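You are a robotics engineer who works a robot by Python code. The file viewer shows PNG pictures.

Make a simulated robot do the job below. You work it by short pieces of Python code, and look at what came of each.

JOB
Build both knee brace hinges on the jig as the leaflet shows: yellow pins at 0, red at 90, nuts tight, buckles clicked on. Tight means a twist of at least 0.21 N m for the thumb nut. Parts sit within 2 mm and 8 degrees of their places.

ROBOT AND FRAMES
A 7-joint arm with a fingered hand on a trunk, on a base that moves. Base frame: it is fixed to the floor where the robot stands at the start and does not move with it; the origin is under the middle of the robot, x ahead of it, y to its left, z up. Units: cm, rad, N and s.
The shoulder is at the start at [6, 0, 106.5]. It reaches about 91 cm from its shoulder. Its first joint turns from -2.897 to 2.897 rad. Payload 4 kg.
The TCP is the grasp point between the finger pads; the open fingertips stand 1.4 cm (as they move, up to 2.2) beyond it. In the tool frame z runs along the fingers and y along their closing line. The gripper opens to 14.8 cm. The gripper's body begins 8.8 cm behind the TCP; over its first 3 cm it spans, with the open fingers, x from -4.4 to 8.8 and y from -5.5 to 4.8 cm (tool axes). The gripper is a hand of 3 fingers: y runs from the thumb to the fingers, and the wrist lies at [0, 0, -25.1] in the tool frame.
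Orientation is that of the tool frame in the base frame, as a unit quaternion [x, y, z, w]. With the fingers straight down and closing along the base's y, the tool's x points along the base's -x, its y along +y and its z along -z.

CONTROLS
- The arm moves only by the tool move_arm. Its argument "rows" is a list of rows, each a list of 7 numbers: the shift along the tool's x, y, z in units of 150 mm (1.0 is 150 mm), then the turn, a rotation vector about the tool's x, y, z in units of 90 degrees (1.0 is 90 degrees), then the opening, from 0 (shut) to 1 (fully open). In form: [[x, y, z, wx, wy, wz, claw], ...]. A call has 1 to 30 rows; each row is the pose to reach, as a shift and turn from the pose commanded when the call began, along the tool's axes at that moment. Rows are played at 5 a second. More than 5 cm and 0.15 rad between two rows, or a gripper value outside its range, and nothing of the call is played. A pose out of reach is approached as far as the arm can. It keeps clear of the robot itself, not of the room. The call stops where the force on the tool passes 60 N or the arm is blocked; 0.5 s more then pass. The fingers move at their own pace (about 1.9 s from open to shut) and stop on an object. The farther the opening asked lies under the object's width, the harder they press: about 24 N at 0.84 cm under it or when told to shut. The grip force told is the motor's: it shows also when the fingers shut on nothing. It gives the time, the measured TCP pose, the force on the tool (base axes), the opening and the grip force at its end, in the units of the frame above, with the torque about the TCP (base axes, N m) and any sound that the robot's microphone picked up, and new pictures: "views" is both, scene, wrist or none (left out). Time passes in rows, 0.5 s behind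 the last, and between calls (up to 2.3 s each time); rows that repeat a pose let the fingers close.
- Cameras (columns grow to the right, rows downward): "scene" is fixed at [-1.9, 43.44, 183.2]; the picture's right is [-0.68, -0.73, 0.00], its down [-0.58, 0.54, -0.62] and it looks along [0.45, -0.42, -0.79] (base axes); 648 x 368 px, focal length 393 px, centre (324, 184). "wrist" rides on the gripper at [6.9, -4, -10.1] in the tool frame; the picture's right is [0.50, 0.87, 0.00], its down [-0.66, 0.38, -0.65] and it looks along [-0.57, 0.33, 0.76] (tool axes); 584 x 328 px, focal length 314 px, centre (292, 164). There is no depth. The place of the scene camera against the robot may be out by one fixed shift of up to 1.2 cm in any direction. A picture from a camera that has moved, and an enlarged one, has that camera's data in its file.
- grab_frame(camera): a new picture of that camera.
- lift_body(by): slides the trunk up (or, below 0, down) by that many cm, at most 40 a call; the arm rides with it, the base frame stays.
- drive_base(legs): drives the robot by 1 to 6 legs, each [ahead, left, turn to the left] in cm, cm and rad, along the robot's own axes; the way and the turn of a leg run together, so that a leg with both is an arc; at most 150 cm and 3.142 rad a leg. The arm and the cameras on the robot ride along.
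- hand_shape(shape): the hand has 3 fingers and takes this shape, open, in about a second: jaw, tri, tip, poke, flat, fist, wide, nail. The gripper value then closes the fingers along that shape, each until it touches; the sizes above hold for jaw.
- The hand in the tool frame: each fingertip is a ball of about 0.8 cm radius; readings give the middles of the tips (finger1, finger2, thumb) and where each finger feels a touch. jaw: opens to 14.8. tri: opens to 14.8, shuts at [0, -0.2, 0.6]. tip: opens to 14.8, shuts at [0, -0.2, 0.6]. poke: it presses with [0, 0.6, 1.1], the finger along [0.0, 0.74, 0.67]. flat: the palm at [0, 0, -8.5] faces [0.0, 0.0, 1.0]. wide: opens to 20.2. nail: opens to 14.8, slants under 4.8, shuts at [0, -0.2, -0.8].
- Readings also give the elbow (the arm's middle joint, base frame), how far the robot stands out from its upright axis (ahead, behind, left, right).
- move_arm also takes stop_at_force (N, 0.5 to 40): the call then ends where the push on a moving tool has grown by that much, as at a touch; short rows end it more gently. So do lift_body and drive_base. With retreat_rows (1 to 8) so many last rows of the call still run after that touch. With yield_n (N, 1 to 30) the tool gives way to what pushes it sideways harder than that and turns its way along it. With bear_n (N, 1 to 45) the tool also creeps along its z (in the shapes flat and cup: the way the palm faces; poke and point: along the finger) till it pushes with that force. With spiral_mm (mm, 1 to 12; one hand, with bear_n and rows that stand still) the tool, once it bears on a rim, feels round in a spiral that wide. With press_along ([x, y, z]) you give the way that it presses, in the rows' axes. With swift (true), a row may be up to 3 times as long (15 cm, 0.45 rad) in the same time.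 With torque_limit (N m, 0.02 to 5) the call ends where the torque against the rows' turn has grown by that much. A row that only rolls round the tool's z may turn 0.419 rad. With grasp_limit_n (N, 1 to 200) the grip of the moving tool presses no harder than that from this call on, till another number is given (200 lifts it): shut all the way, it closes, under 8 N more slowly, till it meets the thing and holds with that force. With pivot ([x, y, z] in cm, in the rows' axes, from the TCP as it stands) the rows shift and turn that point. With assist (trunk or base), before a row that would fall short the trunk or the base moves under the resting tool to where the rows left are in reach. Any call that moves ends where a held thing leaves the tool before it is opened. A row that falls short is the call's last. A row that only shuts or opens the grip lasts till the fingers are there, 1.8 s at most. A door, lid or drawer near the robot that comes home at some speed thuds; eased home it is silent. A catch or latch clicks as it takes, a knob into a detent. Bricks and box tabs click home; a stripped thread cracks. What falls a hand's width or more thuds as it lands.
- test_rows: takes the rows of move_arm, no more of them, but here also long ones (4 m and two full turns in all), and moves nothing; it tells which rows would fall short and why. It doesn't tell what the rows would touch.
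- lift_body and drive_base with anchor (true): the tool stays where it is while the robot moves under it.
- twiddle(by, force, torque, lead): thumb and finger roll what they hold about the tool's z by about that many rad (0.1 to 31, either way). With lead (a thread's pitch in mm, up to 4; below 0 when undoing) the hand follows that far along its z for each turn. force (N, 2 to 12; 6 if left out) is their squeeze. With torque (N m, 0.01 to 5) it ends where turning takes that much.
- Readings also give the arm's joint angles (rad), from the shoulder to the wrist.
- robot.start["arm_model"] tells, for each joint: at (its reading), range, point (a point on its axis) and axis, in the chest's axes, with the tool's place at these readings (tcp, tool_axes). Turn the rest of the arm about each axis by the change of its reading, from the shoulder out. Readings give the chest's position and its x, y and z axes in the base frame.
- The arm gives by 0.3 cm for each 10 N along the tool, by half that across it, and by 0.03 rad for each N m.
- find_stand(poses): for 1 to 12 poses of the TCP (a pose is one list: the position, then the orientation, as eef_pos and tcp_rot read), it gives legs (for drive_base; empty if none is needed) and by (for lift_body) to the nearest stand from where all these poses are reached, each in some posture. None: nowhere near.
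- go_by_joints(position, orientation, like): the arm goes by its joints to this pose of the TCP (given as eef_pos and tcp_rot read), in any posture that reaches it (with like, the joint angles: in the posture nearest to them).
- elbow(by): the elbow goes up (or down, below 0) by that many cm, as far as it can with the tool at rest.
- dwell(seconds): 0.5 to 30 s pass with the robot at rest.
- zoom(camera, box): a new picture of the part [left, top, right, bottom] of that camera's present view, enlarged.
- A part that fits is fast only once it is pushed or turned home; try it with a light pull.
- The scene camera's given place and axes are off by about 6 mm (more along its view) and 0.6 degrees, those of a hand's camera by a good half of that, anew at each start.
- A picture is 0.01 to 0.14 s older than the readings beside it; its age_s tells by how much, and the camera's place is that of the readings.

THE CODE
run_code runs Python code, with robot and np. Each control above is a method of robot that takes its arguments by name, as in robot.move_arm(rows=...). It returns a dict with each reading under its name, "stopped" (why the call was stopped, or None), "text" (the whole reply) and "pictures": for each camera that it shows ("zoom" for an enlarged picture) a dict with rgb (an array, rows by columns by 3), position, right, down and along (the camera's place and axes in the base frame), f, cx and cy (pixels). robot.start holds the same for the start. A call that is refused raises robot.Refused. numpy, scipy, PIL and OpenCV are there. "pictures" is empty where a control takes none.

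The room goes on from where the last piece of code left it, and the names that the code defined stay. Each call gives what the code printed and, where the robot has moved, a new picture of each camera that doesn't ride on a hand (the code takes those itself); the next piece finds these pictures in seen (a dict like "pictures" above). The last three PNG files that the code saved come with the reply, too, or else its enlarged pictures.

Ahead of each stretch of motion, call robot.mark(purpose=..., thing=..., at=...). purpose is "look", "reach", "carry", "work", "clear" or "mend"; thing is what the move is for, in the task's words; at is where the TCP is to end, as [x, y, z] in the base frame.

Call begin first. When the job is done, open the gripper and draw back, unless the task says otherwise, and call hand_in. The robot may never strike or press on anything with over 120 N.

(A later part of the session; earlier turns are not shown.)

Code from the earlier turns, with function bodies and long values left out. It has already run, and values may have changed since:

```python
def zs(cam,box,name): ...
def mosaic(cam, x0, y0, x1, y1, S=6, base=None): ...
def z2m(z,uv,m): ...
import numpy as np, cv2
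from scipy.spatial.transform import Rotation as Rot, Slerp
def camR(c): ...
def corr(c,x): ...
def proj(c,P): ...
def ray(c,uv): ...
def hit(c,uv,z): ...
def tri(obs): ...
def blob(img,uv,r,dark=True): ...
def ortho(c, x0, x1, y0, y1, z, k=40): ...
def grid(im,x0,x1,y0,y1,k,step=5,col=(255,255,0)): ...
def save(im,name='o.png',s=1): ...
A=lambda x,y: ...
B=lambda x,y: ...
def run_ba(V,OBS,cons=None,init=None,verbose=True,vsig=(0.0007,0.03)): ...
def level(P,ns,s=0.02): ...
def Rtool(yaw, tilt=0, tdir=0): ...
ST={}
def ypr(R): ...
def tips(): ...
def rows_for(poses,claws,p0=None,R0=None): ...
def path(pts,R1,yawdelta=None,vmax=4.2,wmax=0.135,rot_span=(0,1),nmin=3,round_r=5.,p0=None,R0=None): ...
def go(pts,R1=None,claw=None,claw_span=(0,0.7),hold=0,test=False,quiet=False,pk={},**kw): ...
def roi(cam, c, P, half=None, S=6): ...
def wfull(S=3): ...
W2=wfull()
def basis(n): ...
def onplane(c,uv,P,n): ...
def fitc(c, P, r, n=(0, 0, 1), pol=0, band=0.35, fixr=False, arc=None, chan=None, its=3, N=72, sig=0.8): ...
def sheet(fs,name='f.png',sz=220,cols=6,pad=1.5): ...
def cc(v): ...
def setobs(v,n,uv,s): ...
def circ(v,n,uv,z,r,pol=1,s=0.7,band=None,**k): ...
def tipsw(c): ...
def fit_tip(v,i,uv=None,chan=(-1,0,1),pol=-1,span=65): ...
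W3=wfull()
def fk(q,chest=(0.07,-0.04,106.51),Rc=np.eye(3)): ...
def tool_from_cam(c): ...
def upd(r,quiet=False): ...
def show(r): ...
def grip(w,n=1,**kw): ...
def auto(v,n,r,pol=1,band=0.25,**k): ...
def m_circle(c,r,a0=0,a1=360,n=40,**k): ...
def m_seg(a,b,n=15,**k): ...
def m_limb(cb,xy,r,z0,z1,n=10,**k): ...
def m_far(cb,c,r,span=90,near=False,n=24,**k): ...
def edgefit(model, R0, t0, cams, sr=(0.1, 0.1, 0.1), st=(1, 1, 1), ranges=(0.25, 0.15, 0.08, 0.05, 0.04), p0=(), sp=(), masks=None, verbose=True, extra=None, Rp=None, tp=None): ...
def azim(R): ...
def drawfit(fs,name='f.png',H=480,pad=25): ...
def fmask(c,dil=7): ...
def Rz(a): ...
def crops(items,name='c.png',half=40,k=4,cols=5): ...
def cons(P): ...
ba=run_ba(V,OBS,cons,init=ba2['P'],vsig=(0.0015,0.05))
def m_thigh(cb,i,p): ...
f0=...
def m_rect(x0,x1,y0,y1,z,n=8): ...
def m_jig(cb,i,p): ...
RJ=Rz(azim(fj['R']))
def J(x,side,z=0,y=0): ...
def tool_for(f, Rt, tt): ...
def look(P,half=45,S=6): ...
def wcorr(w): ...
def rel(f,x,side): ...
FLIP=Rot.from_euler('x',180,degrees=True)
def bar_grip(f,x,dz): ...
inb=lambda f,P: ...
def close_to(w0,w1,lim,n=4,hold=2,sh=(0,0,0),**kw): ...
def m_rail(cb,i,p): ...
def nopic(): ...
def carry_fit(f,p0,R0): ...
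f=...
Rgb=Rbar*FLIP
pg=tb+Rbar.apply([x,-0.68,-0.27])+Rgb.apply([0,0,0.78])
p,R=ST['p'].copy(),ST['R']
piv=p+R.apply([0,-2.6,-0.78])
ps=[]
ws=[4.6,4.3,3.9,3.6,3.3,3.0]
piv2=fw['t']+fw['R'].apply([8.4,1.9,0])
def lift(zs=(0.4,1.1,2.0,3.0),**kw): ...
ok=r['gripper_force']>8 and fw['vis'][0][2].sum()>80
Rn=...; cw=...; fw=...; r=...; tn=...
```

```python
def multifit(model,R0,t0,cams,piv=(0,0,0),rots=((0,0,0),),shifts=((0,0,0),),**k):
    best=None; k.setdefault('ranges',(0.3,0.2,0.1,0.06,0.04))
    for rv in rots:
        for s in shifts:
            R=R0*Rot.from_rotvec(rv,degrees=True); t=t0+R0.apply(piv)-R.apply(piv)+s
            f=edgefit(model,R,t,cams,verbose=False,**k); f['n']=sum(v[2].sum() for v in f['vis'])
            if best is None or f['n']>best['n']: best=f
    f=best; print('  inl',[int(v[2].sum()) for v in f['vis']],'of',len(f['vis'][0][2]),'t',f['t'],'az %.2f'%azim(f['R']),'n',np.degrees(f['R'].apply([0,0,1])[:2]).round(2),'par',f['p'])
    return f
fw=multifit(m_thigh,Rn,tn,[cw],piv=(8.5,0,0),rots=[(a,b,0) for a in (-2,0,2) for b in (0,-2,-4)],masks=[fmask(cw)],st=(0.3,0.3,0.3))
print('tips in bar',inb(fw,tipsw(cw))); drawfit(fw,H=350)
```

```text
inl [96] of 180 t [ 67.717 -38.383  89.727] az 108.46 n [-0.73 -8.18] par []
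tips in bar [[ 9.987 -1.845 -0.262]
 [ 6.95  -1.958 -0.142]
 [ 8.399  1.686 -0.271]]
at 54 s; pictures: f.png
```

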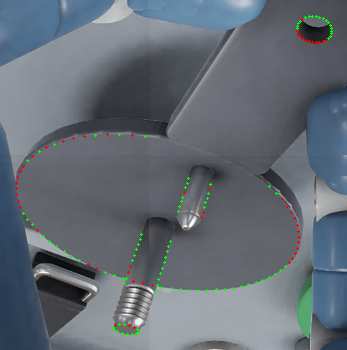

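```python
pt,Rt=tool_for(fw,RJ,J(0,'R',0.5)); print('seat',pt,ypr(Rt))
p0,R0=ST['p'].copy(),ST['R']
r=go([ST['p']+[-2,1,5],[42,-8,96],pt+[1,-5,6],pt+[0,0,2.4]],Rt,pk=dict(vmax=3.8,round_r=10)); tips()
Rn,tn=carry_fit(fw,p0,R0); cw,cs=look(J(9,'R',2),half=52)
fw=multifit(m_thigh,Rn,tn,[cw],piv=(8.5,0,0),rots=[(a,b,0) for a in (-1,1) for b in (1,-1,-3)],masks=[fmask(cw)],st=(0.2,0.2,0.2)); print(rel(fw,0,'R'),rel(fw,8.5,'R'),rel(fw,19.5,'R'))
fs=edgefit(m_thigh,fw['R'],fw['t'],[cs],sr=(0.002,0.002,0.03),st=(1,1,0.01),ranges=(0.3,0.2,0.1,0.06)); print(rel(fs,8.5,'R'),rel(fs,19.5,'R'))
drawfit([fw,fs],H=450)
```

```text
seat [30.195 31.126 88.236] (np.float64(-78.38), array([-1.84, -4.43]))
t 59.2 p [30.51 31.1  90.52] yaw -78.39 tilt [-1.66 -4.54] F [0.3, 0.2, -0.6] T [0.03, 0.01, 0.0] w 2.82 gf 13.7 stop None {'touch': [[1.53, 0.51, -0.95], [-1.53, 0.42, -1.01], [0.0, -2.1, -0.88]]}
tips [[1.61, 1.04, -1.02], [-1.54, 0.93, -1.03], [0.06, -2.59, -0.81]] q [-1.491, 0.901, -0.789, 1.326, 0.613, 1.253, 0.625] chest [5.68, -20.13, 106.37]
  inl [115] of 180 t [31.223 22.766 91.679] az 100.82 n [ 1.   -0.13] par []
[-0.055 -0.432  2.747] [-0.056 -0.306  2.795] [-0.058 -0.144  2.856]
  cam 0 inl 99 / 180 med 0.36
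  t [31.232 22.849 91.679] +- [0.01  0.007 0.01 ] az 100.84 n(deg) [ 1.   -0.12] +- [0.11 0.11 0.06] par []
[ 0.024 -0.325  2.793] [ 0.022 -0.159  2.852]
at 59 s; pictures: scene, f.png
```

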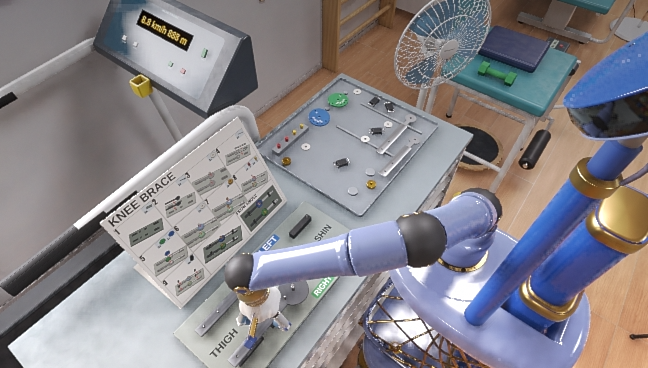

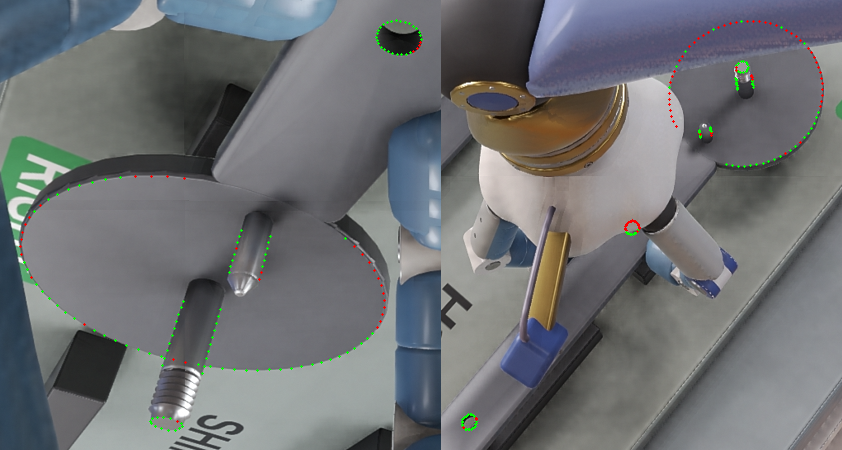

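```python
fm=dict(R=fs['R'],t=fs['t']+RJ.apply([-0.02,0,0]))
pt,Rt=tool_for(fm,RJ,J(0,'R',0.5)); p0,R0=ST['p'].copy(),ST['R']
r=go(pt+[0,0,1.1],Rt,pk=dict(vmax=0.8))
Rn,tn=carry_fit(fm,p0,R0); cw,cs=look(J(9,'R',2),half=52)
fw=multifit(m_thigh,Rn,tn,[cw],piv=(8.5,0,0),rots=[(0,b,0) for b in (0,-1)],masks=[fmask(cw)],st=(0.2,0.2,0.2)); print(rel(fw,8.5,'R'),rel(fw,19.5,'R'))
fs=edgefit(m_thigh,fw['R'],fw['t'],[cs],sr=(0.002,0.002,0.03),st=(1,1,0.01),ranges=(0.3,0.2,0.1,0.06)); a,b=rel(fs,8.5,'R'),rel(fs,19.5,'R'); print(a,b)
if max(np.abs(a[:2]).max(),np.abs(b[:2]).max())<0.17:
    e=(a+b)/2*[1,1,0]
    r=go([ST['p']-RJ.apply(e)+[0,0,-0.25],ST['p']-RJ.apply(e)+[0,0,-(a[2]-0.5)-0.25]],ST['R'],pk=dict(vmax=0.35,round_r=0.1),stop_at_force=3); tips()
    cw,cs=look(J(9,'R',1),half=52)
    fw=edgefit(m_thigh,RJ,J(0,'R',0.55),[cw],masks=[fmask(cw)],ranges=(0.3,0.2,0.1,0.08,0.05,0.04)); print(rel(fw,0,'R'),rel(fw,8.5,'R'),rel(fw,19.5,'R'))
save(np.hstack([cw['rgb'][250:250+cs['rgb'].shape[0],350:1200],cs['rgb']]),'o.png',0.7)
```

```text
t 60.4 p [30.09 31.07 89.26] yaw -79.42 tilt [-1.11 -4.36] F [-0.3, -0.1, -0.9] T [0.03, -0.04, -0.02] w 2.82 gf 14.1 stop None {'touch': [[1.66, 0.53, -0.98], [-1.49, 0.39, -0.98], [-0.01, -2.13, -0.89]]}
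  inl [111] of 180 t [30.631 22.733 90.396] az 99.77 n [ 0.37 -0.35] par []
[0.014 0.128 1.525] [0.014 0.089 1.603]
  cam 0 inl 102 / 180 med 0.29
  t [30.751 22.719 90.396] +- [0.009 0.007 0.01 ] az 99.74 n(deg) [ 0.37 -0.35] +- [0.11 0.11 0.05] par []
[-0.02   0.007  1.526] [-0.02  -0.038  1.605]
t 61.8 p [30.15 31.05 88.87] yaw -79.42 tilt [-1.13 -4.42] F [0.7, -1.4, -0.6] T [0.02, 0.01, -0.02] w 2.81 gf 14.3 stop stopped in row 4: the force on the tool changed by as much as was asked; the commanded pose now lies on the row's line, as far along as the tool got {'touch': [[1.6, 0.47, -1.0], [-1.46, 0.37, -1.04], [0.01, -2.09, -0.87]], 'stopped in row 4': "the force on the tool changed by as much as was asked; the commanded pose now lies on the row's line, as far along as the tool got"}
tips [[1.61, 1.04, -1.02], [-1.54, 0.93, -1.03], [0.0, -2.56, -0.82]] q [-1.518, 0.925, -0.808, 1.358, 0.644, 1.215, 0.63] chest [5.68, -20.13, 106.39]
  cam 0 inl 66 / 180 med 0.40
  t [30.636 22.882 89.808] +- [0.009 0.019 0.012] az 100.18 n(deg) [0.31 0.81] +- [0.17 0.2  0.07] par []
[0.161 0.127 0.877] [0.16  0.159 0.767] [0.159 0.199 0.624]
at 62 s; pictures: scene, o.png
```

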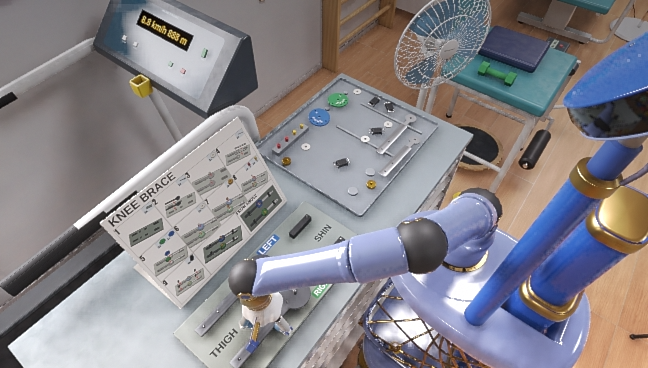

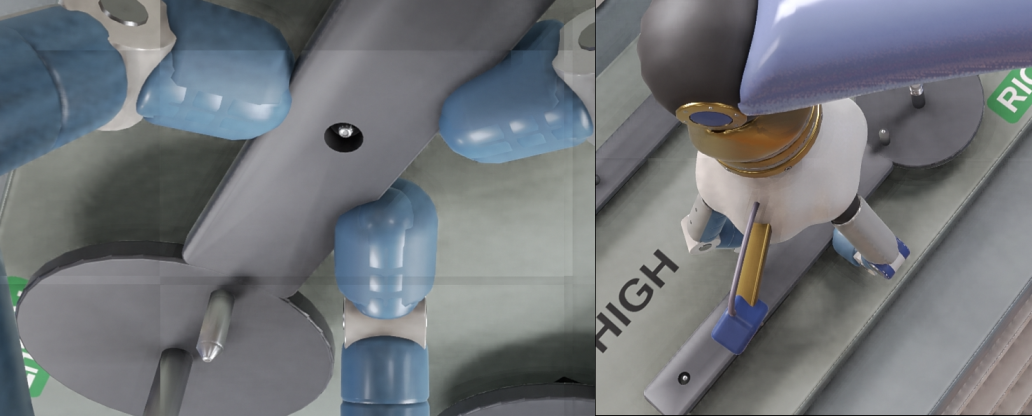

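```python
r=go(ST['p']+[0,0,-0.8],ST['R'],pk=dict(vmax=0.3),stop_at_force=5); tips()
cw,cs=look(J(9,'R',1),half=52)
fw=multifit(m_thigh,RJ,J(0,'R',0.55),[cw],shifts=[(0,0,0),(-0.1,0,0.1)],masks=[fmask(cw)]); print(rel(fw,0,'R'),rel(fw,8.5,'R'),rel(fw,19.5,'R'))
save(np.hstack([cw['rgb'][250:250+cs['rgb'].shape[0],350:1200],cs['rgb']]),'o.png',0.7)
```

```text
t 63.2 p [30.04 30.99 88.22] yaw -79.46 tilt [-1.11 -4.42] F [0.2, -0.7, 2.6] T [0.03, 0.0, 0.0] w 2.83 gf 13.8 stop None {'touch': [[1.65, 0.53, -1.03], [-1.45, 0.37, -1.02], [-0.01, -2.08, -0.88]]}
tips [[1.61, 1.04, -1.02], [-1.54, 0.93, -1.03], [0.0, -2.56, -0.82]] q [-1.515, 0.934, -0.799, 1.365, 0.648, 1.199, 0.627] chest [5.63, -20.15, 106.43]
  inl [114] of 180 t [30.58  22.625 89.457] az 99.75 n [ 0.01 -0.13] par []
[-0.083  0.227  0.526] [-0.083  0.195  0.546] [-0.083  0.153  0.571]
at 63 s; pictures: scene, o.png
```

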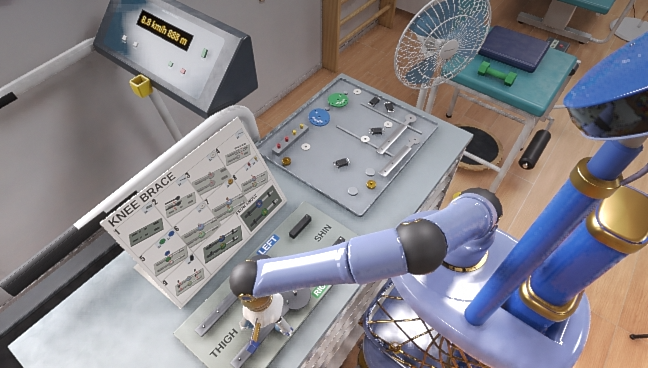

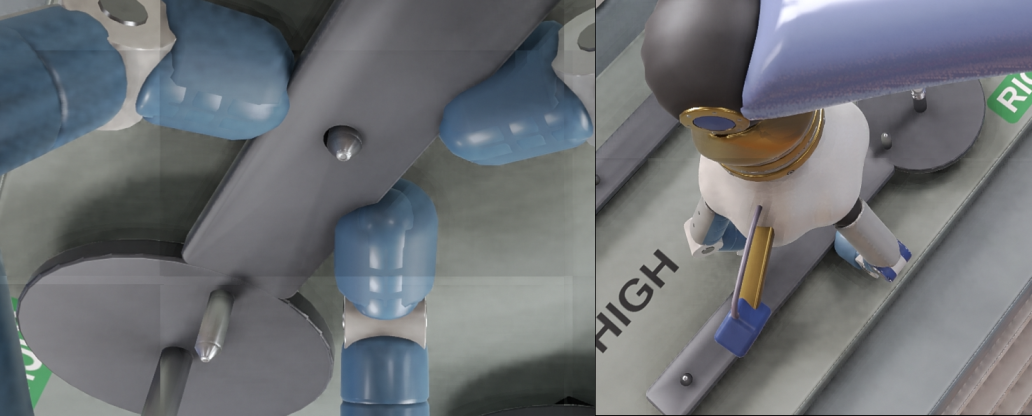

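```python
def m_washer(cb,i,p):
    ro,ri,th=p if len(p) else WP
    return [m_circle([0,0,0],ro,n=60),m_circle([0,0,0],ri,n=30),m_far(cb,[0,0,-th],ro,60,near=True,n=16),m_far(cb,[0,0,-th],ri,40,n=8)]
S=cc('S0'); I3=Rot.identity(); FW={}
for n in ('w1','w2'):
    FW[n]=edgefit(m_washer,I3,ba['P'][n],[S,cc('W0')],sr=(0.02,0.02,1e-4),p0=(1.58,0.42,0.4),sp=(0.1,0.05,0.1),ranges=(0.15,0.1,0.06,0.04))
WP=np.mean([FW[n]['p'] for n in FW],0)
for n,uv in (('w3',A(1212,519)),('w4',A(933,224))):
    FW[n]=edgefit(m_washer,I3,hit(S,uv,86.85),[S],sr=(0.02,0.02,1e-4),st=(1,1,0.01),ranges=(0.15,0.1,0.06,0.04))
drawfit(list(FW.values()),H=200)
Sn=corr(mosaic('scene',265,70,440,220,S=6),ba['xs']); save(grid(ortho(Sn,38,84,-58,-2,87.3,18),38,84,-58,-2,18,4),'t.png')
```

```text
cam 0 inl 110 / 114 med 0.10
  cam 1 inl 109 / 114 med 0.07
  t [ 57.963 -31.202  87.63 ] +- [0.013 0.006 0.011] az -0.00 n(deg) [-0.05 -0.11] +- [0.39 0.4  0.01] par [1.504 0.413 0.391]
  cam 0 inl 108 / 114 med 0.13
  cam 1 inl 110 / 114 med 0.11
  t [ 69.483 -14.056  86.841] +- [0.013 0.007 0.01 ] az -0.00 n(deg) [-0.05 -0.11] +- [0.41 0.43 0.01] par [1.504 0.409 0.404]
  cam 0 inl 109 / 114 med 0.09
  t [ 58.039 -43.297  86.85 ] +- [0.012 0.014 0.01 ] az -0.00 n(deg) [-0.07 -0.  ] +- [0.57 0.65 0.01] par []
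  cam 0 inl 105 / 114 med 0.10
  t [ 78.354 -48.096  86.85 ] +- [0.014 0.015 0.01 ] az -0.00 n(deg) [0.14 0.01] +- [0.59 0.62 0.01] par []
at 63 s; pictures: f.png, t.png
```

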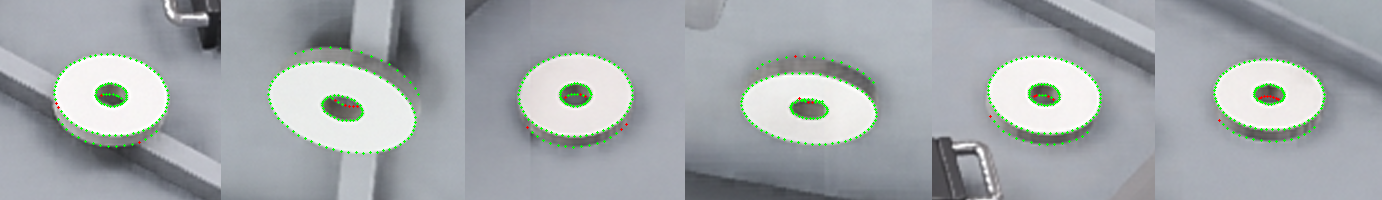

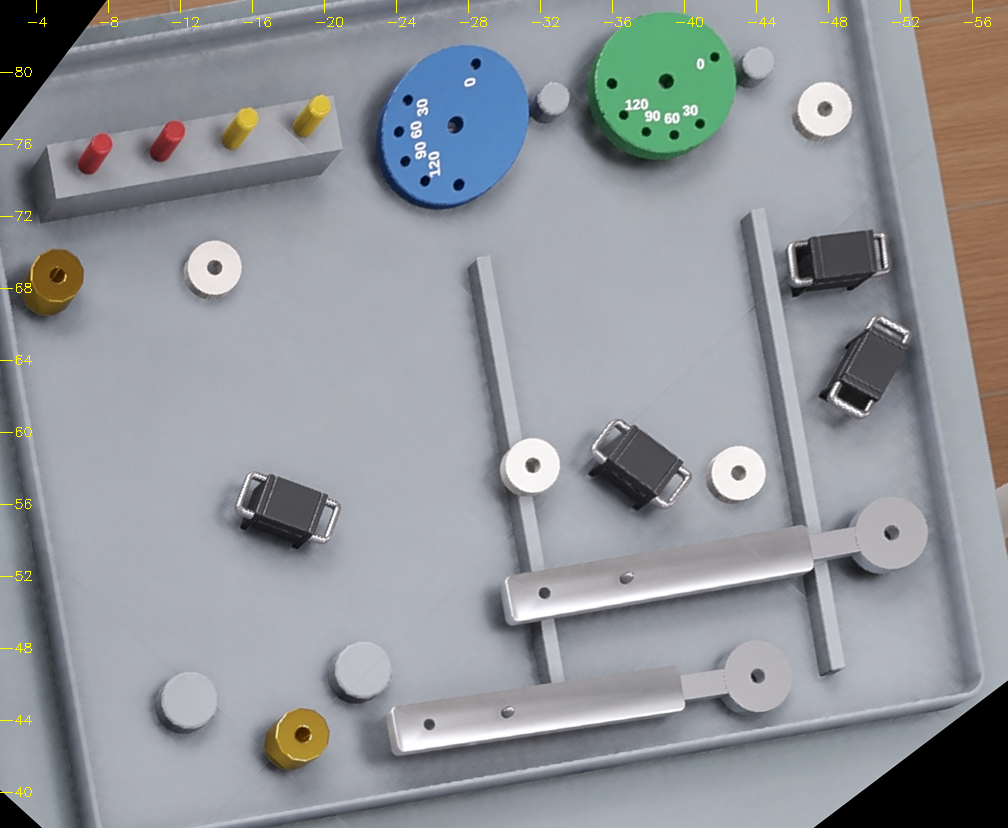

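```python
robot.mark(purpose='clear',thing='second thigh bar',at=list(ST['p']+[0,0,7]))
r=upd(robot.move_arm(rows=[[0,0,0,0,0,0,4.3/14.8]]),quiet=True); ST['claw']=4.3/14.8
w=FW['w1']['t']; pg=w+[0,0,-0.12-0.78]; Rw=Rtool(-170)
robot.mark(purpose='reach',thing='washer',at=list(pg))
p=ST['p']
r=go([p+[0,0,8],[44,-4,97],pg+[-1,2,7],pg+[0,0,2.6]],Rw,claw=4.0/14.8,pk=dict(round_r=6,rot_span=(0.1,0.85))); tips()
cw,cs=look(w,half=30)
def wfit(model,R,t,cams,**k):
    return multifit(model,R,t,cams,masks=[fmask(c) if c['f']<2000 else None for c in cams],**k)
f=wfit(m_washer,I3,w,[cw],sr=(0.01,0.01,1e-4),st=(1,1,0.05),ranges=(0.5,0.3,0.15,0.08,0.04)); print('shift',f['t']-w)
save(cw['rgb'],'w.png',0.45)
```

```text
t 69.4 p [ 57.98 -31.07  89.23] yaw -170.12 tilt [ 0.17 -0.08] F [-0.1, 0.5, 0.2] T [-0.05, -0.01, -0.01] w 3.99 gf 0.0 stop None 
tips [[2.36, 1.37, -0.83], [-2.54, 1.43, -0.84], [0.03, -2.82, -0.83]] q [-0.291, 0.845, -1.045, 1.724, 0.826, 1.075, 0.532] chest [5.65, -20.15, 106.47]
  inl [74] of 114 t [ 58.004 -31.252  87.665] az -0.00 n [0.05 0.04] par []
shift [ 0.041 -0.05   0.035]
at 69 s; pictures: scene, w.png
```

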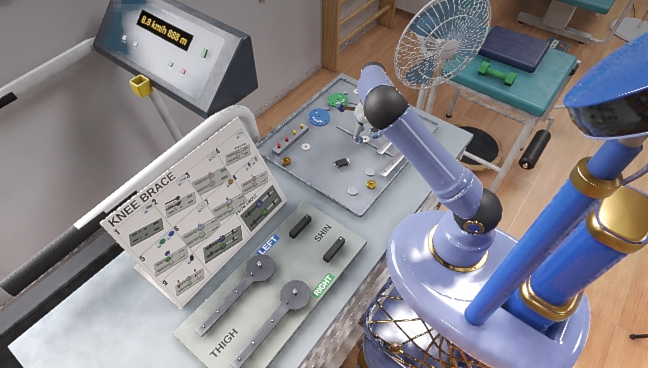

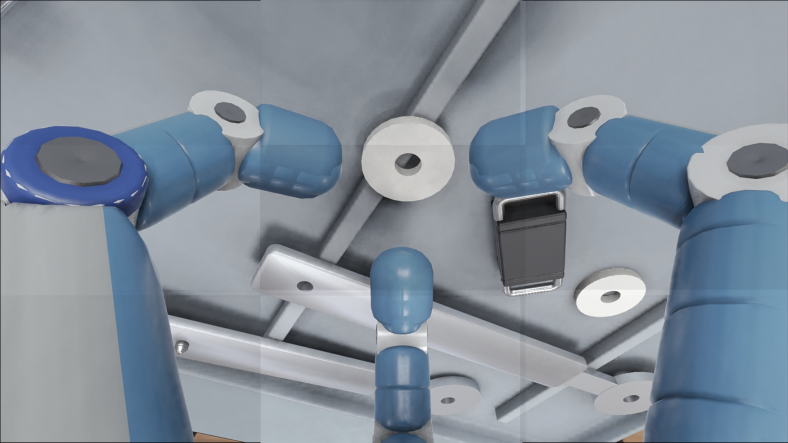

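```python
pg=np.array([57.99,-31.23,86.64])
r=go(pg,Rw,pk=dict(vmax=1.0),stop_at_force=2.5)
if not r['stopped']:
    e=ST['R'].inv().apply(pg-ST['p']); print(e)
    s=np.clip(e,-0.2,0.2)*0.7/15
    r=upd(robot.move_arm(rows=[[*s,0,0,0,w/14.8] for w in (3.6,3.2,2.9,2.6,2.6,0,0,0)],grasp_limit_n=7)); ST['claw']=0; tips()
    cw=wcorr(wfull()); f=wfit(m_washer,I3,w,[cw],sr=(0.1,0.1,1e-4),st=(0.3,0.3,0.1)); print('in tool',ST['R'].inv().apply(f['t']-ST['p'])); drawfit(f,H=300,pad=120)
```

```text
t 71.0 p [ 58.04 -31.4   86.64] yaw -170.13 tilt [ 0.23 -0.16] F [0.5, 0.7, -0.1] T [0.0, 0.0, 0.01] w 3.99 gf 0.0 stop None 
[-0.023 -0.172 -0.003]
t 73.5 p [ 58.08 -31.21  86.71] yaw -170.1 tilt [ 0.21 -0.16] F [0.4, -0.7, 0.4] T [0.02, 0.04, -0.04] w 2.61 gf 7.0 stop None {'mean force': [-0.22, 0.15, -0.02], 'touch': [[1.19, 0.62, -0.92], [-1.2, 0.54, -0.81], [0.07, -1.66, -0.92]]}
tips [[1.75, 0.98, -0.96], [-1.66, 0.84, -0.87], [-0.07, -2.24, -0.88]] q [-0.265, 0.881, -1.0, 1.737, 0.862, 1.025, 0.51] chest [5.66, -20.14, 106.47]
  inl [44] of 114 t [ 58.155 -30.968  87.733] az -0.01 n [0.44 2.52] par []
in tool [ 0.117 -0.222 -1.023]
at 74 s; pictures: scene, f.png
```

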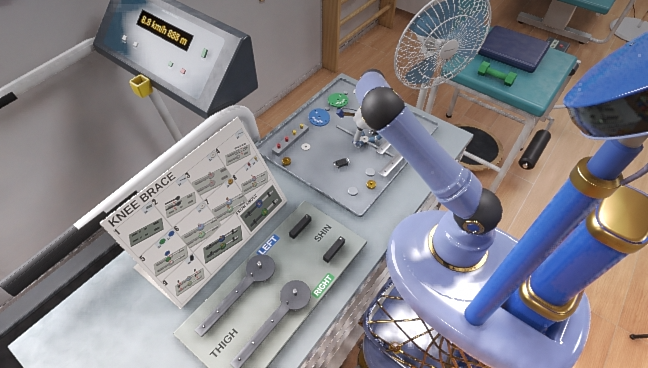

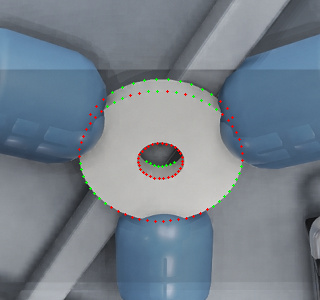

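```python
Rp=Rtool(-110); hin=np.array([0.05,-0.15,-0.97])
pt=J(0,'L',0.5+2.85+1.0+0.4)-Rp.apply(hin)
robot.mark(purpose='carry',thing='washer',at=list(pt-[0,0,3.4]))
p=ST['p']
r=go([p+[0,0,7],[46,0,97],pt+[-0.5,-4,3.5],pt],Rp,pk=dict(round_r=6,rot_span=(0.1,0.85))); tips()
def held(model,hin,cw,Rin=None,**k):
    R0=ST['R']*(FLIP if Rin is None else Rin); k.setdefault('sr',(0.05,0.05,1e-4)); k.setdefault('st',(0.15,0.15,0.08))
    f=wfit(model,R0,ST['p']+ST['R'].apply(hin),[cw],shifts=[ST['R'].apply(s) for s in ((0,0,0),(0.08,-0.05,0),(-0.08,0.05,0),(0.05,0.08,0),(-0.05,-0.08,0))],ranges=(0.15,0.1,0.06,0.04),**k)
    print('  in tool',ST['R'].inv().apply(f['t']-ST['p'])); return f
cw,cs=look(J(0,'L',3),half=30)
fh=held(m_washer,hin,cw)
ft=wfit(m_thigh,RJ,J(0,'L',0.5),[cw],sr=(0.003,0.003,0.005),st=(0.3,0.3,0.04),shifts=[(0,0,0),(-0.1,0,0),(0,0.1,0)]); print('thigh shift',ft['t']-J(0,'L',0.5))
print('washer - bolt',fh['t']-ft['t'])
drawfit([fh,ft],H=450,pad=40); save(cs['rgb'],'s.png',1.3)
```

```text
t 77.6 p [42.49 24.61 92.88] yaw -109.97 tilt [-0.26  0.23] F [-0.4, -0.2, -0.4] T [0.02, 0.0, -0.01] w 2.6 gf 6.9 stop None {'touch': [[1.24, 0.67, -0.9], [-1.2, 0.59, -0.88], [0.1, -1.63, -0.88]]}
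tips [[1.75, 0.98, -0.96], [-1.56, 0.9, -0.93], [-0.01, -2.05, -0.93]] q [-1.314, 0.836, -0.883, 1.424, 0.672, 1.194, 0.864] chest [5.65, -20.13, 106.42]
  inl [46] of 114 t [42.337 24.811 93.913] az 70.01 n [-1.47  1.48] par []
  in tool [ 0.143 -0.215 -1.031]
  inl [46] of 180 t [42.525 24.954 89.424] az 99.81 n [-0.09  0.06] par []
thigh shift [-0.082  0.131 -0.007]
washer - bolt [-0.188 -0.144  4.489]
at 78 s; pictures: scene, f.png, s.png
```

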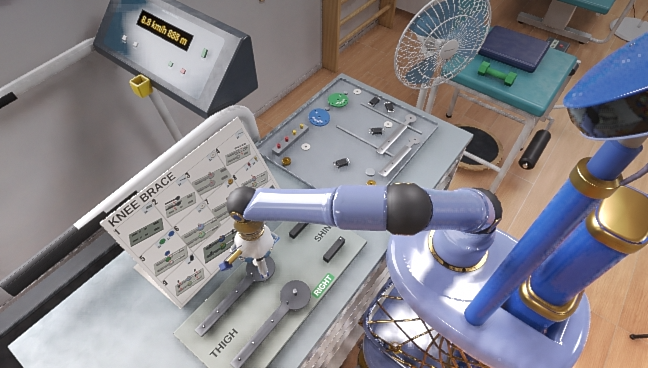

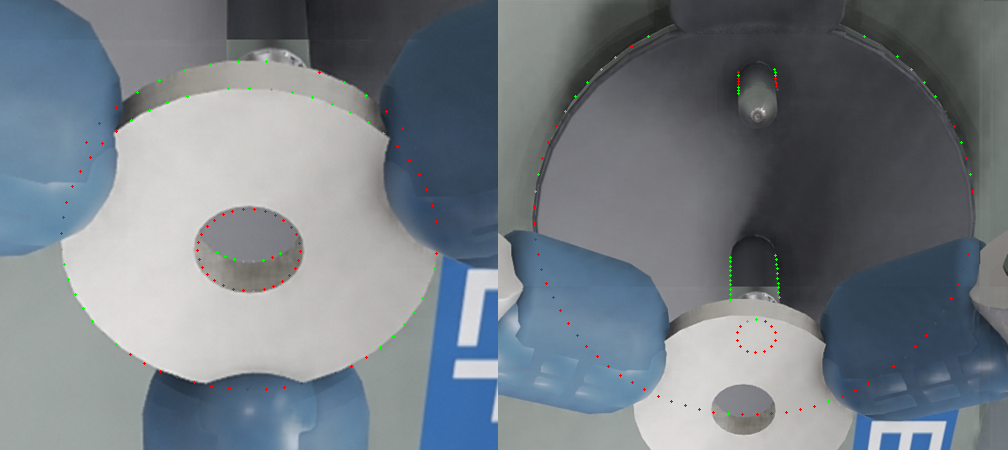

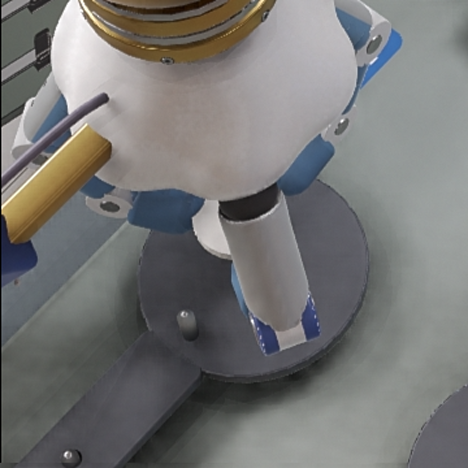

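```python
def m_hub(cb,i,p):
    hd,rt,rd,rb,xd,rw=p if len(p) else HP
    out=[m_circle([xd,0,hd],rt,n=16),m_far(cb,[0,0,0],rb,70,near=True,n=14),m_far(cb,[xd,0,0],rw,70,near=True,n=10),m_circle([0,0,0],rd,25,335,n=70),m_far(cb,[0,0,-0.5],rd,60,near=True,n=30),m_circle([0,0,2.85],0.295,n=14),m_circle([8.5,0,0],0.325,n=24)]
    return out+m_limb(cb,(0,0),rb,0.3,1.8,n=12)+m_limb(cb,(xd,0),rw,0.2,1.2,n=10)
print(inb(f0,tri([(cc('W3'),(697,636)),(cc('W2'),(740,382))])))
fa=edgefit(m_hub,f0['R'],f0['t'],[cc('W2'),cc('W3')],p0=(1.8,0.09,3.82,0.39,3.02,0.275),sp=(0.2,0.03,0.05,0.03,0.05,0.03),masks=[fmask(W2),fmask(W3)],ranges=(0.1,0.06,0.04))
HP=fa['p']
fh2=edgefit(m_washer,fh['R'],ST['p']+ST['R'].apply([0.09,-0.18,-0.95]),[cw],p0=(1.5,0.43,0.4),sp=(0.05,0.03,0.01),sr=(0.03,0.03,1e-4),st=(0.3,0.3,0.002),masks=[fmask(cw)],ranges=(0.1,0.06,0.04)); print(ST['R'].inv().apply(fh2['t']-ST['p']))
ft=wfit(m_hub,RJ,J(0,'L',0.5),[cw],sr=(0.002,0.002,0.005),st=(0.3,0.3,0.003),shifts=[(0,0,0),(-0.1,0,0),(-0.08,0.1,0)],ranges=(0.15,0.1,0.06,0.04)); print('thigh shift',ft['t']-J(0,'L',0.5))
print('washer - bolt',fh2['t']-ft['t'])
fa['vis']=fa['vis'][1:]; drawfit([fa,fh2,ft],H=420,pad=30)
```

```text
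[ 2.885 -0.062  1.357]
  cam 0 inl 143 / 222 med 0.28
  cam 1 inl 166 / 222 med 0.33
  t [61.486 -7.901 87.122] +- [0.01  0.005 0.01 ] az -170.13 n(deg) [1.91 1.58] +- [0.09 0.08 0.04] par [1.829 0.118 3.807 0.391 3.    0.274]
  cam 0 inl 81 / 114 med 0.11
  t [42.348 24.752 93.832] +- [0.003 0.003 0.002] az 70.02 n(deg) [-1.32  0.7 ] +- [0.39 0.29 0.01] par [1.521 0.442 0.403]
[ 0.091 -0.185 -0.95 ]
  inl [79] of 222 t [42.567 24.787 89.432] az 100.04 n [-0.01  0.  ] par []
thigh shift [-0.04  -0.037  0.   ]
washer - bolt [-0.22  -0.034  4.4  ]
at 78 s; pictures: f.png
```

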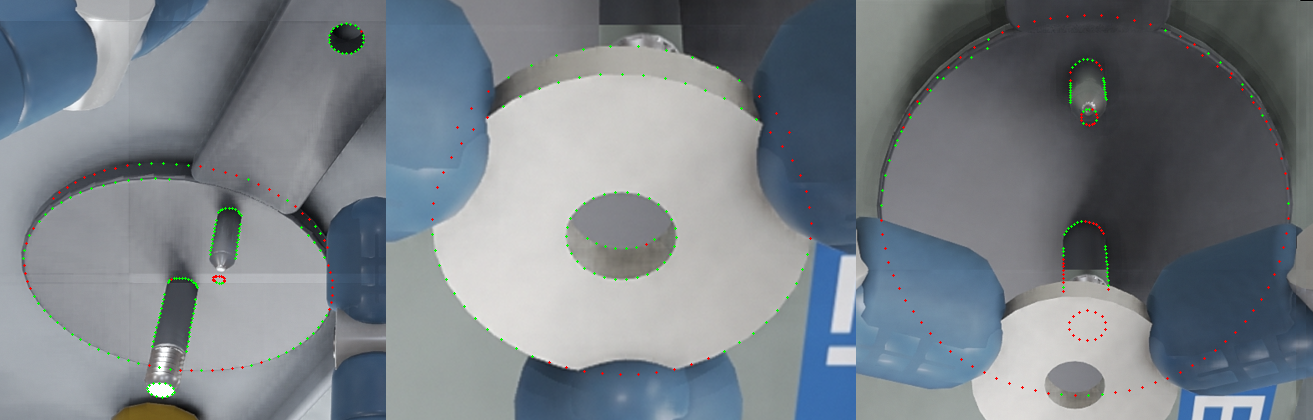

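```python
WP=np.array([1.51,0.437,0.4])
HP[0]=1.5; HP[1]=0.09
fa=edgefit(m_hub,fa['R'],fa['t'],[cc('W2'),cc('W3')],p0=HP,sp=(0.2,0.03,0.02,0.01,0.01,0.01),masks=[fmask(W2),fmask(W3)],ranges=(0.1,0.06,0.04)); HP=fa['p']
def align(fh,ft): e=(ft['t']-fh['t']); e[2]=0; return e
e=align(fh2,ft); p=ST['p'].copy()
r=go([p+e+[0,0,-0.85]],ST['R'],pk=dict(vmax=0.5))
cw=wcorr(wfull())
fh2=held(m_washer,[0.09,-0.185,-0.95],cw,st=(0.3,0.3,0.002))
def hubfit(side,cw,z=0.5): 
    f=wfit(m_hub,RJ,J(0,side,z),[cw],sr=(0.002,0.002,0.005),st=(0.3,0.3,0.003),shifts=[(0,0,0),(-0.1,0,0),(0.1,0,0),(0,0.1,0),(0,-0.1,0)],ranges=(0.15,0.1,0.06,0.04)); print('  hub shift',f['t']-J(0,side,z)); return f
ft=hubfit('L',cw); e=align(fh2,ft); print('err',e,'gap',fh2['t'][2]-0.4-ft['t'][2]-2.85)
drawfit([fh2,ft],H=380,pad=30)
```

```text
cam 0 inl 151 / 222 med 0.27
  cam 1 inl 171 / 222 med 0.28
  t [61.49  -7.899 87.119] +- [0.01  0.005 0.01 ] az -170.12 n(deg) [1.89 1.53] +- [0.09 0.08 0.04] par [1.545 0.084 3.806 0.392 2.998 0.274]
t 78.8 p [42.68 24.67 92.05] yaw -110.04 tilt [-0.19  0.27] F [-0.8, 0.5, 0.5] T [0.02, 0.02, -0.01] w 2.6 gf 7.0 stop None {'touch': [[1.28, 0.58, -0.9], [-1.15, 0.6, -0.89], [0.15, -1.56, -0.88]]}
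  inl [74] of 114 t [42.541 24.813 93.002] az 69.95 n [-1.46  1.5 ] par []
  in tool [ 0.092 -0.186 -0.95 ]
  inl [69] of 222 t [42.539 24.81  89.431] az 100.28 n [-0.01  0.05] par []
  hub shift [-0.069 -0.014 -0.   ]
err [-0.002 -0.003  0.   ] gap 0.32088499657992875
at 79 s; pictures: scene, f.png
```

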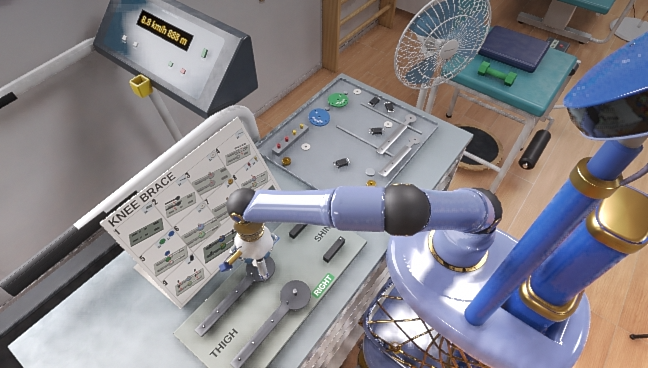

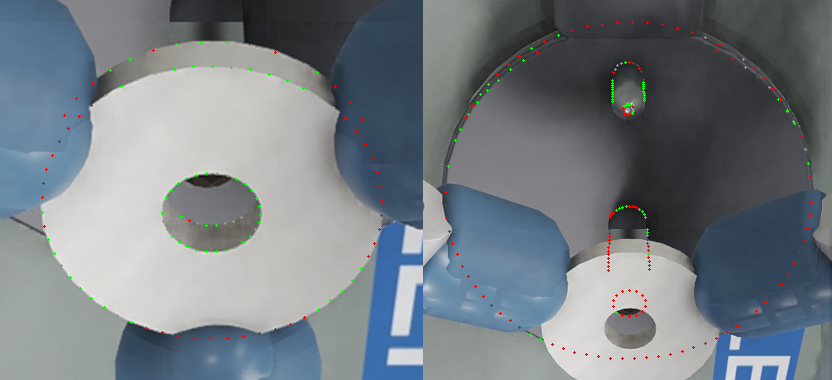

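```python
p=ST['p'].copy()
r=go([p[0],p[1],89.5],ST['R'],pk=dict(vmax=0.5),stop_at_force=3.5); tips()
if ST['p'][2]<90.2:
    robot.mark(purpose='clear',thing='washer',at=list(ST['p']+[0,0,6]))
    r=upd(robot.move_arm(rows=[[0,0,0,0,0,0,4.0/14.8]])); ST['claw']=4.0/14.8
cw=wcorr(wfull()); save(cw['rgb'][100:800,450:1350],'w.png',0.5)
```

```text
t 80.2 p [42.7  24.67 91.4 ] yaw -110.03 tilt [-0.21  0.4 ] F [0.9, 0.5, -0.5] T [0.01, 0.03, 0.01] w 2.6 gf 7.4 stop stopped in row 4: the force on the tool changed by as much as was asked; the commanded pose now lies on the row's line, as far along as the tool got {'touch': [[1.19, 0.74, -0.82], [-1.22, 0.61, -0.94], [0.08, -1.65, -0.89]], 'stopped in row 4': "the force on the tool changed by as much as was asked; the commanded pose now lies on the row's line, as far along as the tool got"}
tips [[1.75, 0.98, -0.96], [-1.55, 0.96, -0.91], [-0.01, -2.05, -0.93]] q [-1.302, 0.855, -0.862, 1.431, 0.682, 1.166, 0.857] chest [5.65, -20.13, 106.41]
at 80 s; pictures: scene, w.png
```

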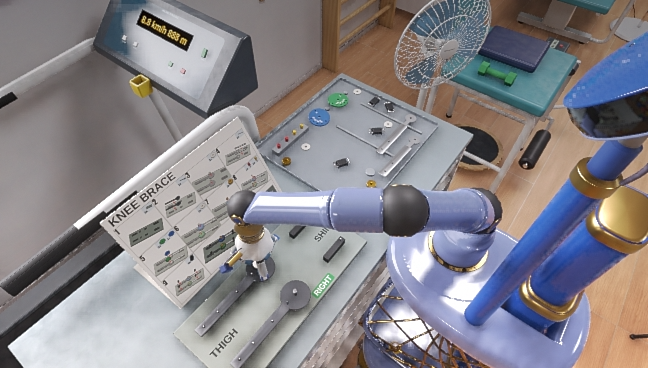

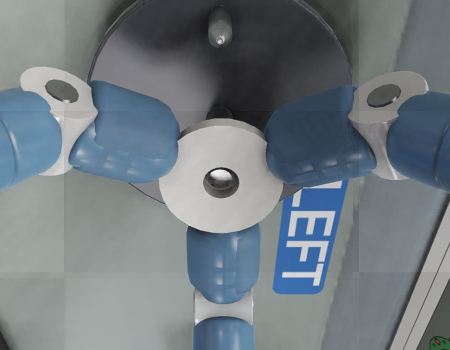

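```python
robot.mark(purpose='carry',thing='washer',at=[42.7,24.67,89.5])
p=ST['p'].copy()
r=go([p[0],p[1],89.5],ST['R'],pk=dict(vmax=0.5),stop_at_force=6); tips()
if ST['p'][2]<90.0:
    robot.mark(purpose='clear',thing='washer',at=list(ST['p']+[0,0,6]))
    r=upd(robot.move_arm(rows=[[0,0,0,0,0,0,4.0/14.8]])); ST['claw']=4.0/14.8
cw=wcorr(wfull()); save(cw['rgb'][100:800,450:1350],'w.png',0.5)
```

```text
t 81.9 p [42.79 24.76 89.48] yaw -110.01 tilt [-0.16  0.37] F [-0.3, 0.8, -0.3] T [-0.01, 0.0, -0.02] w 1.46 gf 0.2 stop None 
tips [[1.21, 0.68, -0.73], [-1.21, 0.78, -0.88], [-0.04, -1.63, -0.88]] q [-1.292, 0.881, -0.841, 1.443, 0.698, 1.127, 0.846] chest [5.64, -20.13, 106.42]
t 82.9 p [42.78 24.77 89.49] yaw -110.0 tilt [-0.17  0.37] F [0.7, 0.2, 0.5] T [-0.01, -0.01, 0.0] w 3.9 gf 0.0 stop None {'mean force': [0.0, 0.39, 0.07]}
at 83 s; pictures: scene, w.png
```

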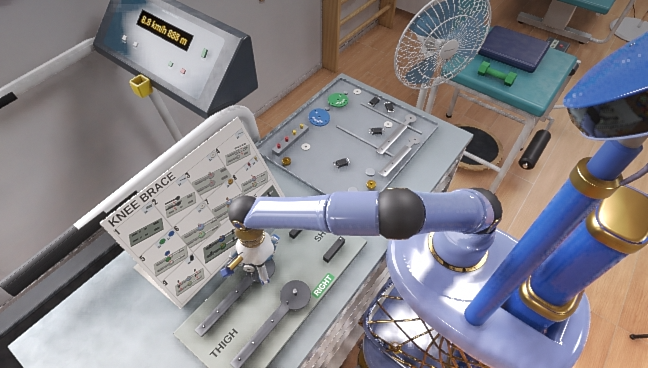

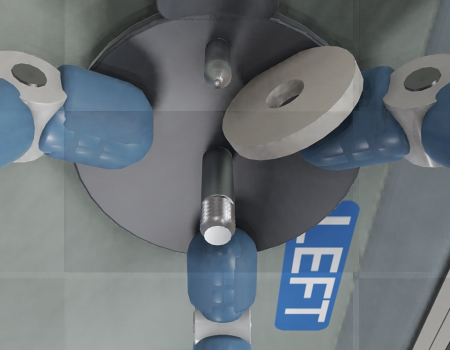

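```python
cw,cs=look(J(0,'L',1),half=22)
P=hit(cw,(450+286*2,100+94*2),91.0); print(P)
best=None
for tilt in (20,32,44):
  for az in (170,200,230):
    n=np.array([np.sin(np.radians(tilt))*np.cos(np.radians(az)),np.sin(np.radians(tilt))*np.sin(np.radians(az)),np.cos(np.radians(tilt))])
    R=Rot.align_vectors([n],[[0,0,1]])[0]
    f=edgefit(m_washer,R,P,[cw],sr=(0.5,0.5,0.5),ranges=(0.4,0.25,0.15,0.08,0.04),verbose=False); k=f['vis'][0][2].sum()
    if best is None or k>best[0]: best=(k,f)
k,f=best; print(k,f['t'],f['R'].apply([0,0,1]),'rel hub',RJ.inv().apply(f['t']-J(0,'L',0.5)),'tool',ST['R'].inv().apply(f['t']-ST['p']))
print('tips',RJ.inv().apply(tipsw(cw)-J(0,'L',0.5)))
drawfit(f,H=400,pad=120); save(cs['rgb'],'s.png',2.2)
```

```text
[43.458 27.745 91.   ]
30 [43.585 27.527 90.7  ] [ 0.079 -0.142  0.987] rel hub [ 2.493 -1.431  1.269] tool [ 2.874 -0.195 -1.192]
tips [[ 1.258 -2.546  0.916]
 [-2.991 -0.107  0.781]
 [ 1.326  2.275  0.895]]
at 83 s; pictures: f.png, s.png
```

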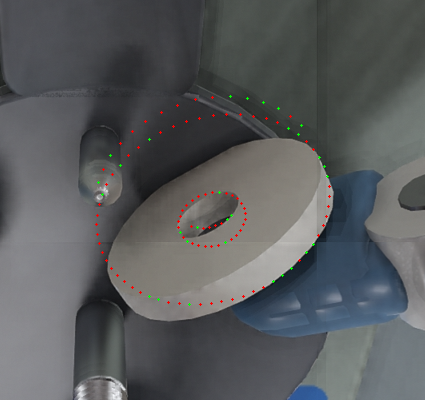

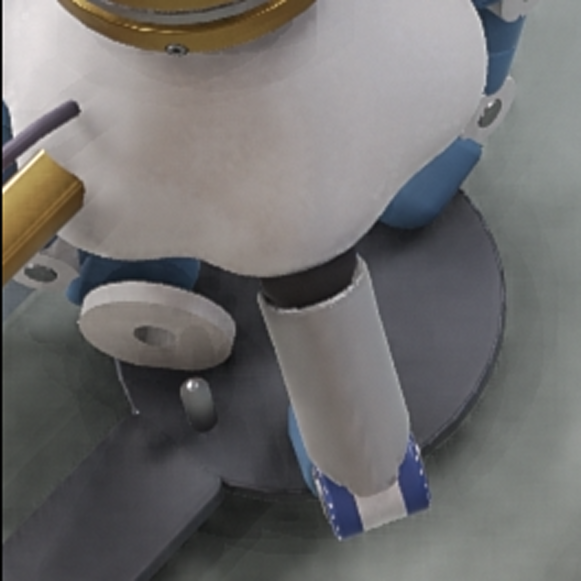

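```python
P=tri([(cw,(450+286*2,100+94*2)),(cs,(155/2.2,335/2.2))]); print(P)
rots=[(np.cos(a)*t,np.sin(a)*t,0) for t in (45,60,72) for a in np.radians((-130,-150,-170,170,-110))]
f=multifit(m_washer,I3,P,[cw,cs],rots=rots,sr=(0.5,0.5,0.5),ranges=(0.4,0.25,0.15,0.08,0.04))
n=RJ.inv().apply(f['R'].apply([0,0,1])); c=RJ.inv().apply(f['t']-J(0,'L',0.5)); print('n',n,'c',c)
d=np.array([0,0,-1])+n*n[2]; d/=np.linalg.norm(d); print('low edge',c+1.5*d-0.4*n,'high',c-1.5*d-0.4*n)
drawfit(f,H=350,pad=40)
```

```text
[43.528 27.605 90.714]
  inl [31, 57] of 114 t [43.531 27.638 90.877] az 33.02 n [-33.8   44.96] par []
n [0.875 0.445 0.19 ] c [ 2.613 -1.397  1.445]
low edge [ 2.517 -1.445 -0.104] high [ 2.008 -1.704  2.842]
at 83 s; pictures: f.png
```

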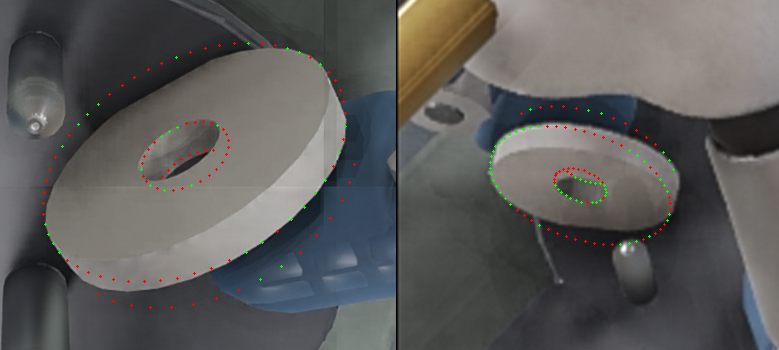

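```python
p=ST['p'].copy(); d=RJ.apply([-2.6,-0.35,0])
robot.mark(purpose='mend',thing='washer',at=list(p+d+[0,0,0.3]))
ps=[(p+d*t+[0,0,0.1+0.2*t],ST['R']) for t in (0.06,0.18,0.33,0.5,0.67,0.83,0.95,1.0)]
r=upd(robot.move_arm(rows=rows_for(ps,[ST['claw']]*len(ps))))
cw,cs=look(J(0,'L',1),half=22); save(np.hstack([cw['rgb'][0:792,350:1500],cv2.resize(cs['rgb'],(792,792))]),'o.png',0.55)
```

```text
t 84.7 p [43.46 22.24 89.77] yaw -110.02 tilt [-0.16  0.42] F [0.1, -0.3, 0.2] T [0.01, -0.03, 0.01] w 3.91 gf 0.0 stop None
at 85 s; pictures: scene, o.png
```

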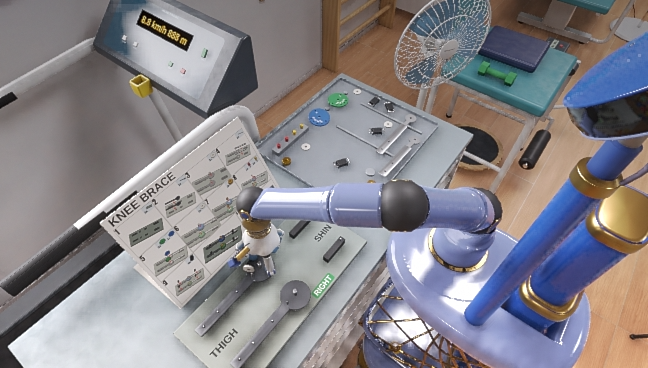

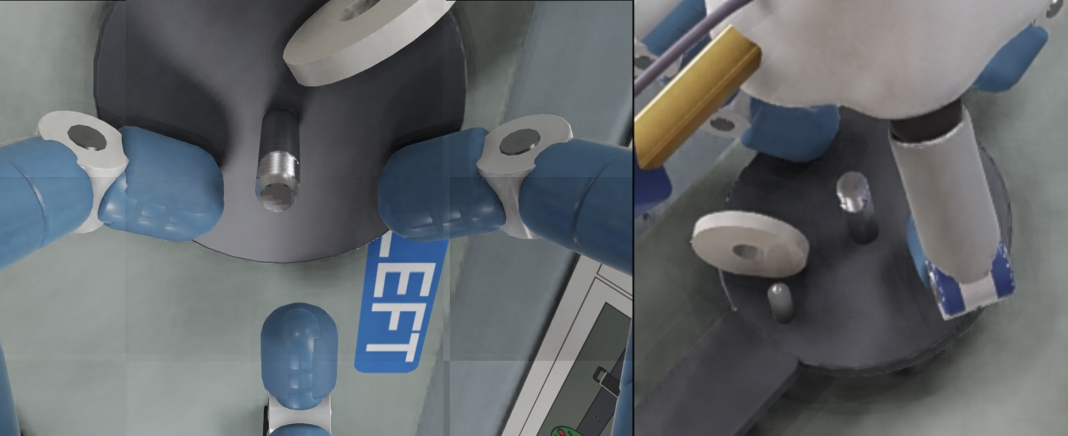

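```python
def m_wst(cb,i,p):
    return [m_circle([0,0,0],1.51,n=50),m_circle([0,0,0],0.435,n=24),m_far(cb,[0,0,-0.4],1.51,70,near=True,n=24)]
best=None
for az in (20,28,36):
    n=RJ.apply([np.cos(np.radians(az)),np.sin(np.radians(az)),0]); R=Rot.align_vectors([n],[[0,0,1]])[0]
    P=hit(cs,((745/0.55-1150)/3,251/0.55/3),89.43+1.5)
    f=edgefit(m_wst,R,P,[cs,cw],sr=(0.02,0.02,0.3),st=(0.5,0.5,0.03),ranges=(0.3,0.2,0.1,0.06),verbose=False); k=sum(v[2].sum() for v in f['vis'])
    if best is None or k>best[0]: best=(k,f)
k,f=best; n=RJ.inv().apply(f['R'].apply([0,0,1])); c=RJ.inv().apply(f['t']-J(0,'L',0.5)); print(k,n,c)
drawfit(f,H=250,pad=30)
```

```text
140 [ 0.848  0.53  -0.006] [ 2.648 -1.287  1.505]
at 85 s; pictures: f.png
```

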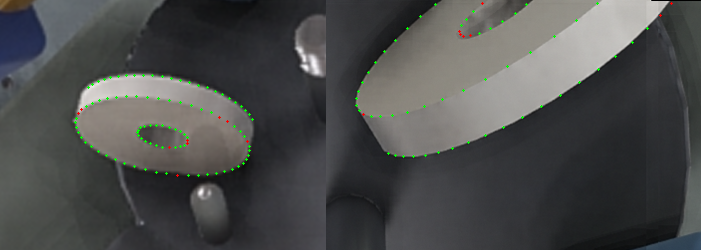

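```python
for k in ('lg','lb','lg2','lb2'): print(k,RJ.inv().apply(ba['P'][k]-J(0,'L',0.5)))
H=lambda x,y,z,s='L':J(x,s,0.5+z,y)
Rp=Rtool(-89); th=Rp.apply([0,-2.8,-0.83]); nn=RJ.apply([0.848,0.53,0])
a=H(3.71,-0.63,2.55)-th; b=a-1.25*nn; hov=H(1.04,-2.3,3.9)
p=ST['p'].copy()
robot.mark(purpose='mend',thing='washer',at=list(b))
r=go([p+[0,0,3.6],[a[0]+0.1*nn[0],a[1]+0.1*nn[1],93.3],a+0.1*nn],Rp,pk=dict(vmax=1.8,round_r=1.2,rot_span=(0.3,0.8)))
r=go([b],Rp,pk=dict(vmax=0.3))
cw,cs=look(J(0,'L',1),half=22); save(np.hstack([cw['rgb'][0:792,350:1500],cv2.resize(cs['rgb'],(792,792))]),'o.png',0.55)
```

```text
lg [-13.794 -11.235  -0.394]
lb [-13.786 -12.864   2.443]
lg2 [  1.878 -12.009   1.499]
lb2 [  0.866 -12.965   3.134]
t 87.0 p [45.4  28.68 91.11] yaw -88.92 tilt [ 0.12 -0.16] F [0.5, 0.1, -0.2] T [-0.01, 0.01, 0.0] w 3.91 gf 0.0 stop None 
t 88.5 p [46.18 27.71 91.2 ] yaw -88.94 tilt [ 0.16 -0.2 ] F [-0.1, -0.3, 0.7] T [-0.02, -0.02, -0.01] w 3.91 gf 0.0 stop None
at 89 s; pictures: scene, o.png
```

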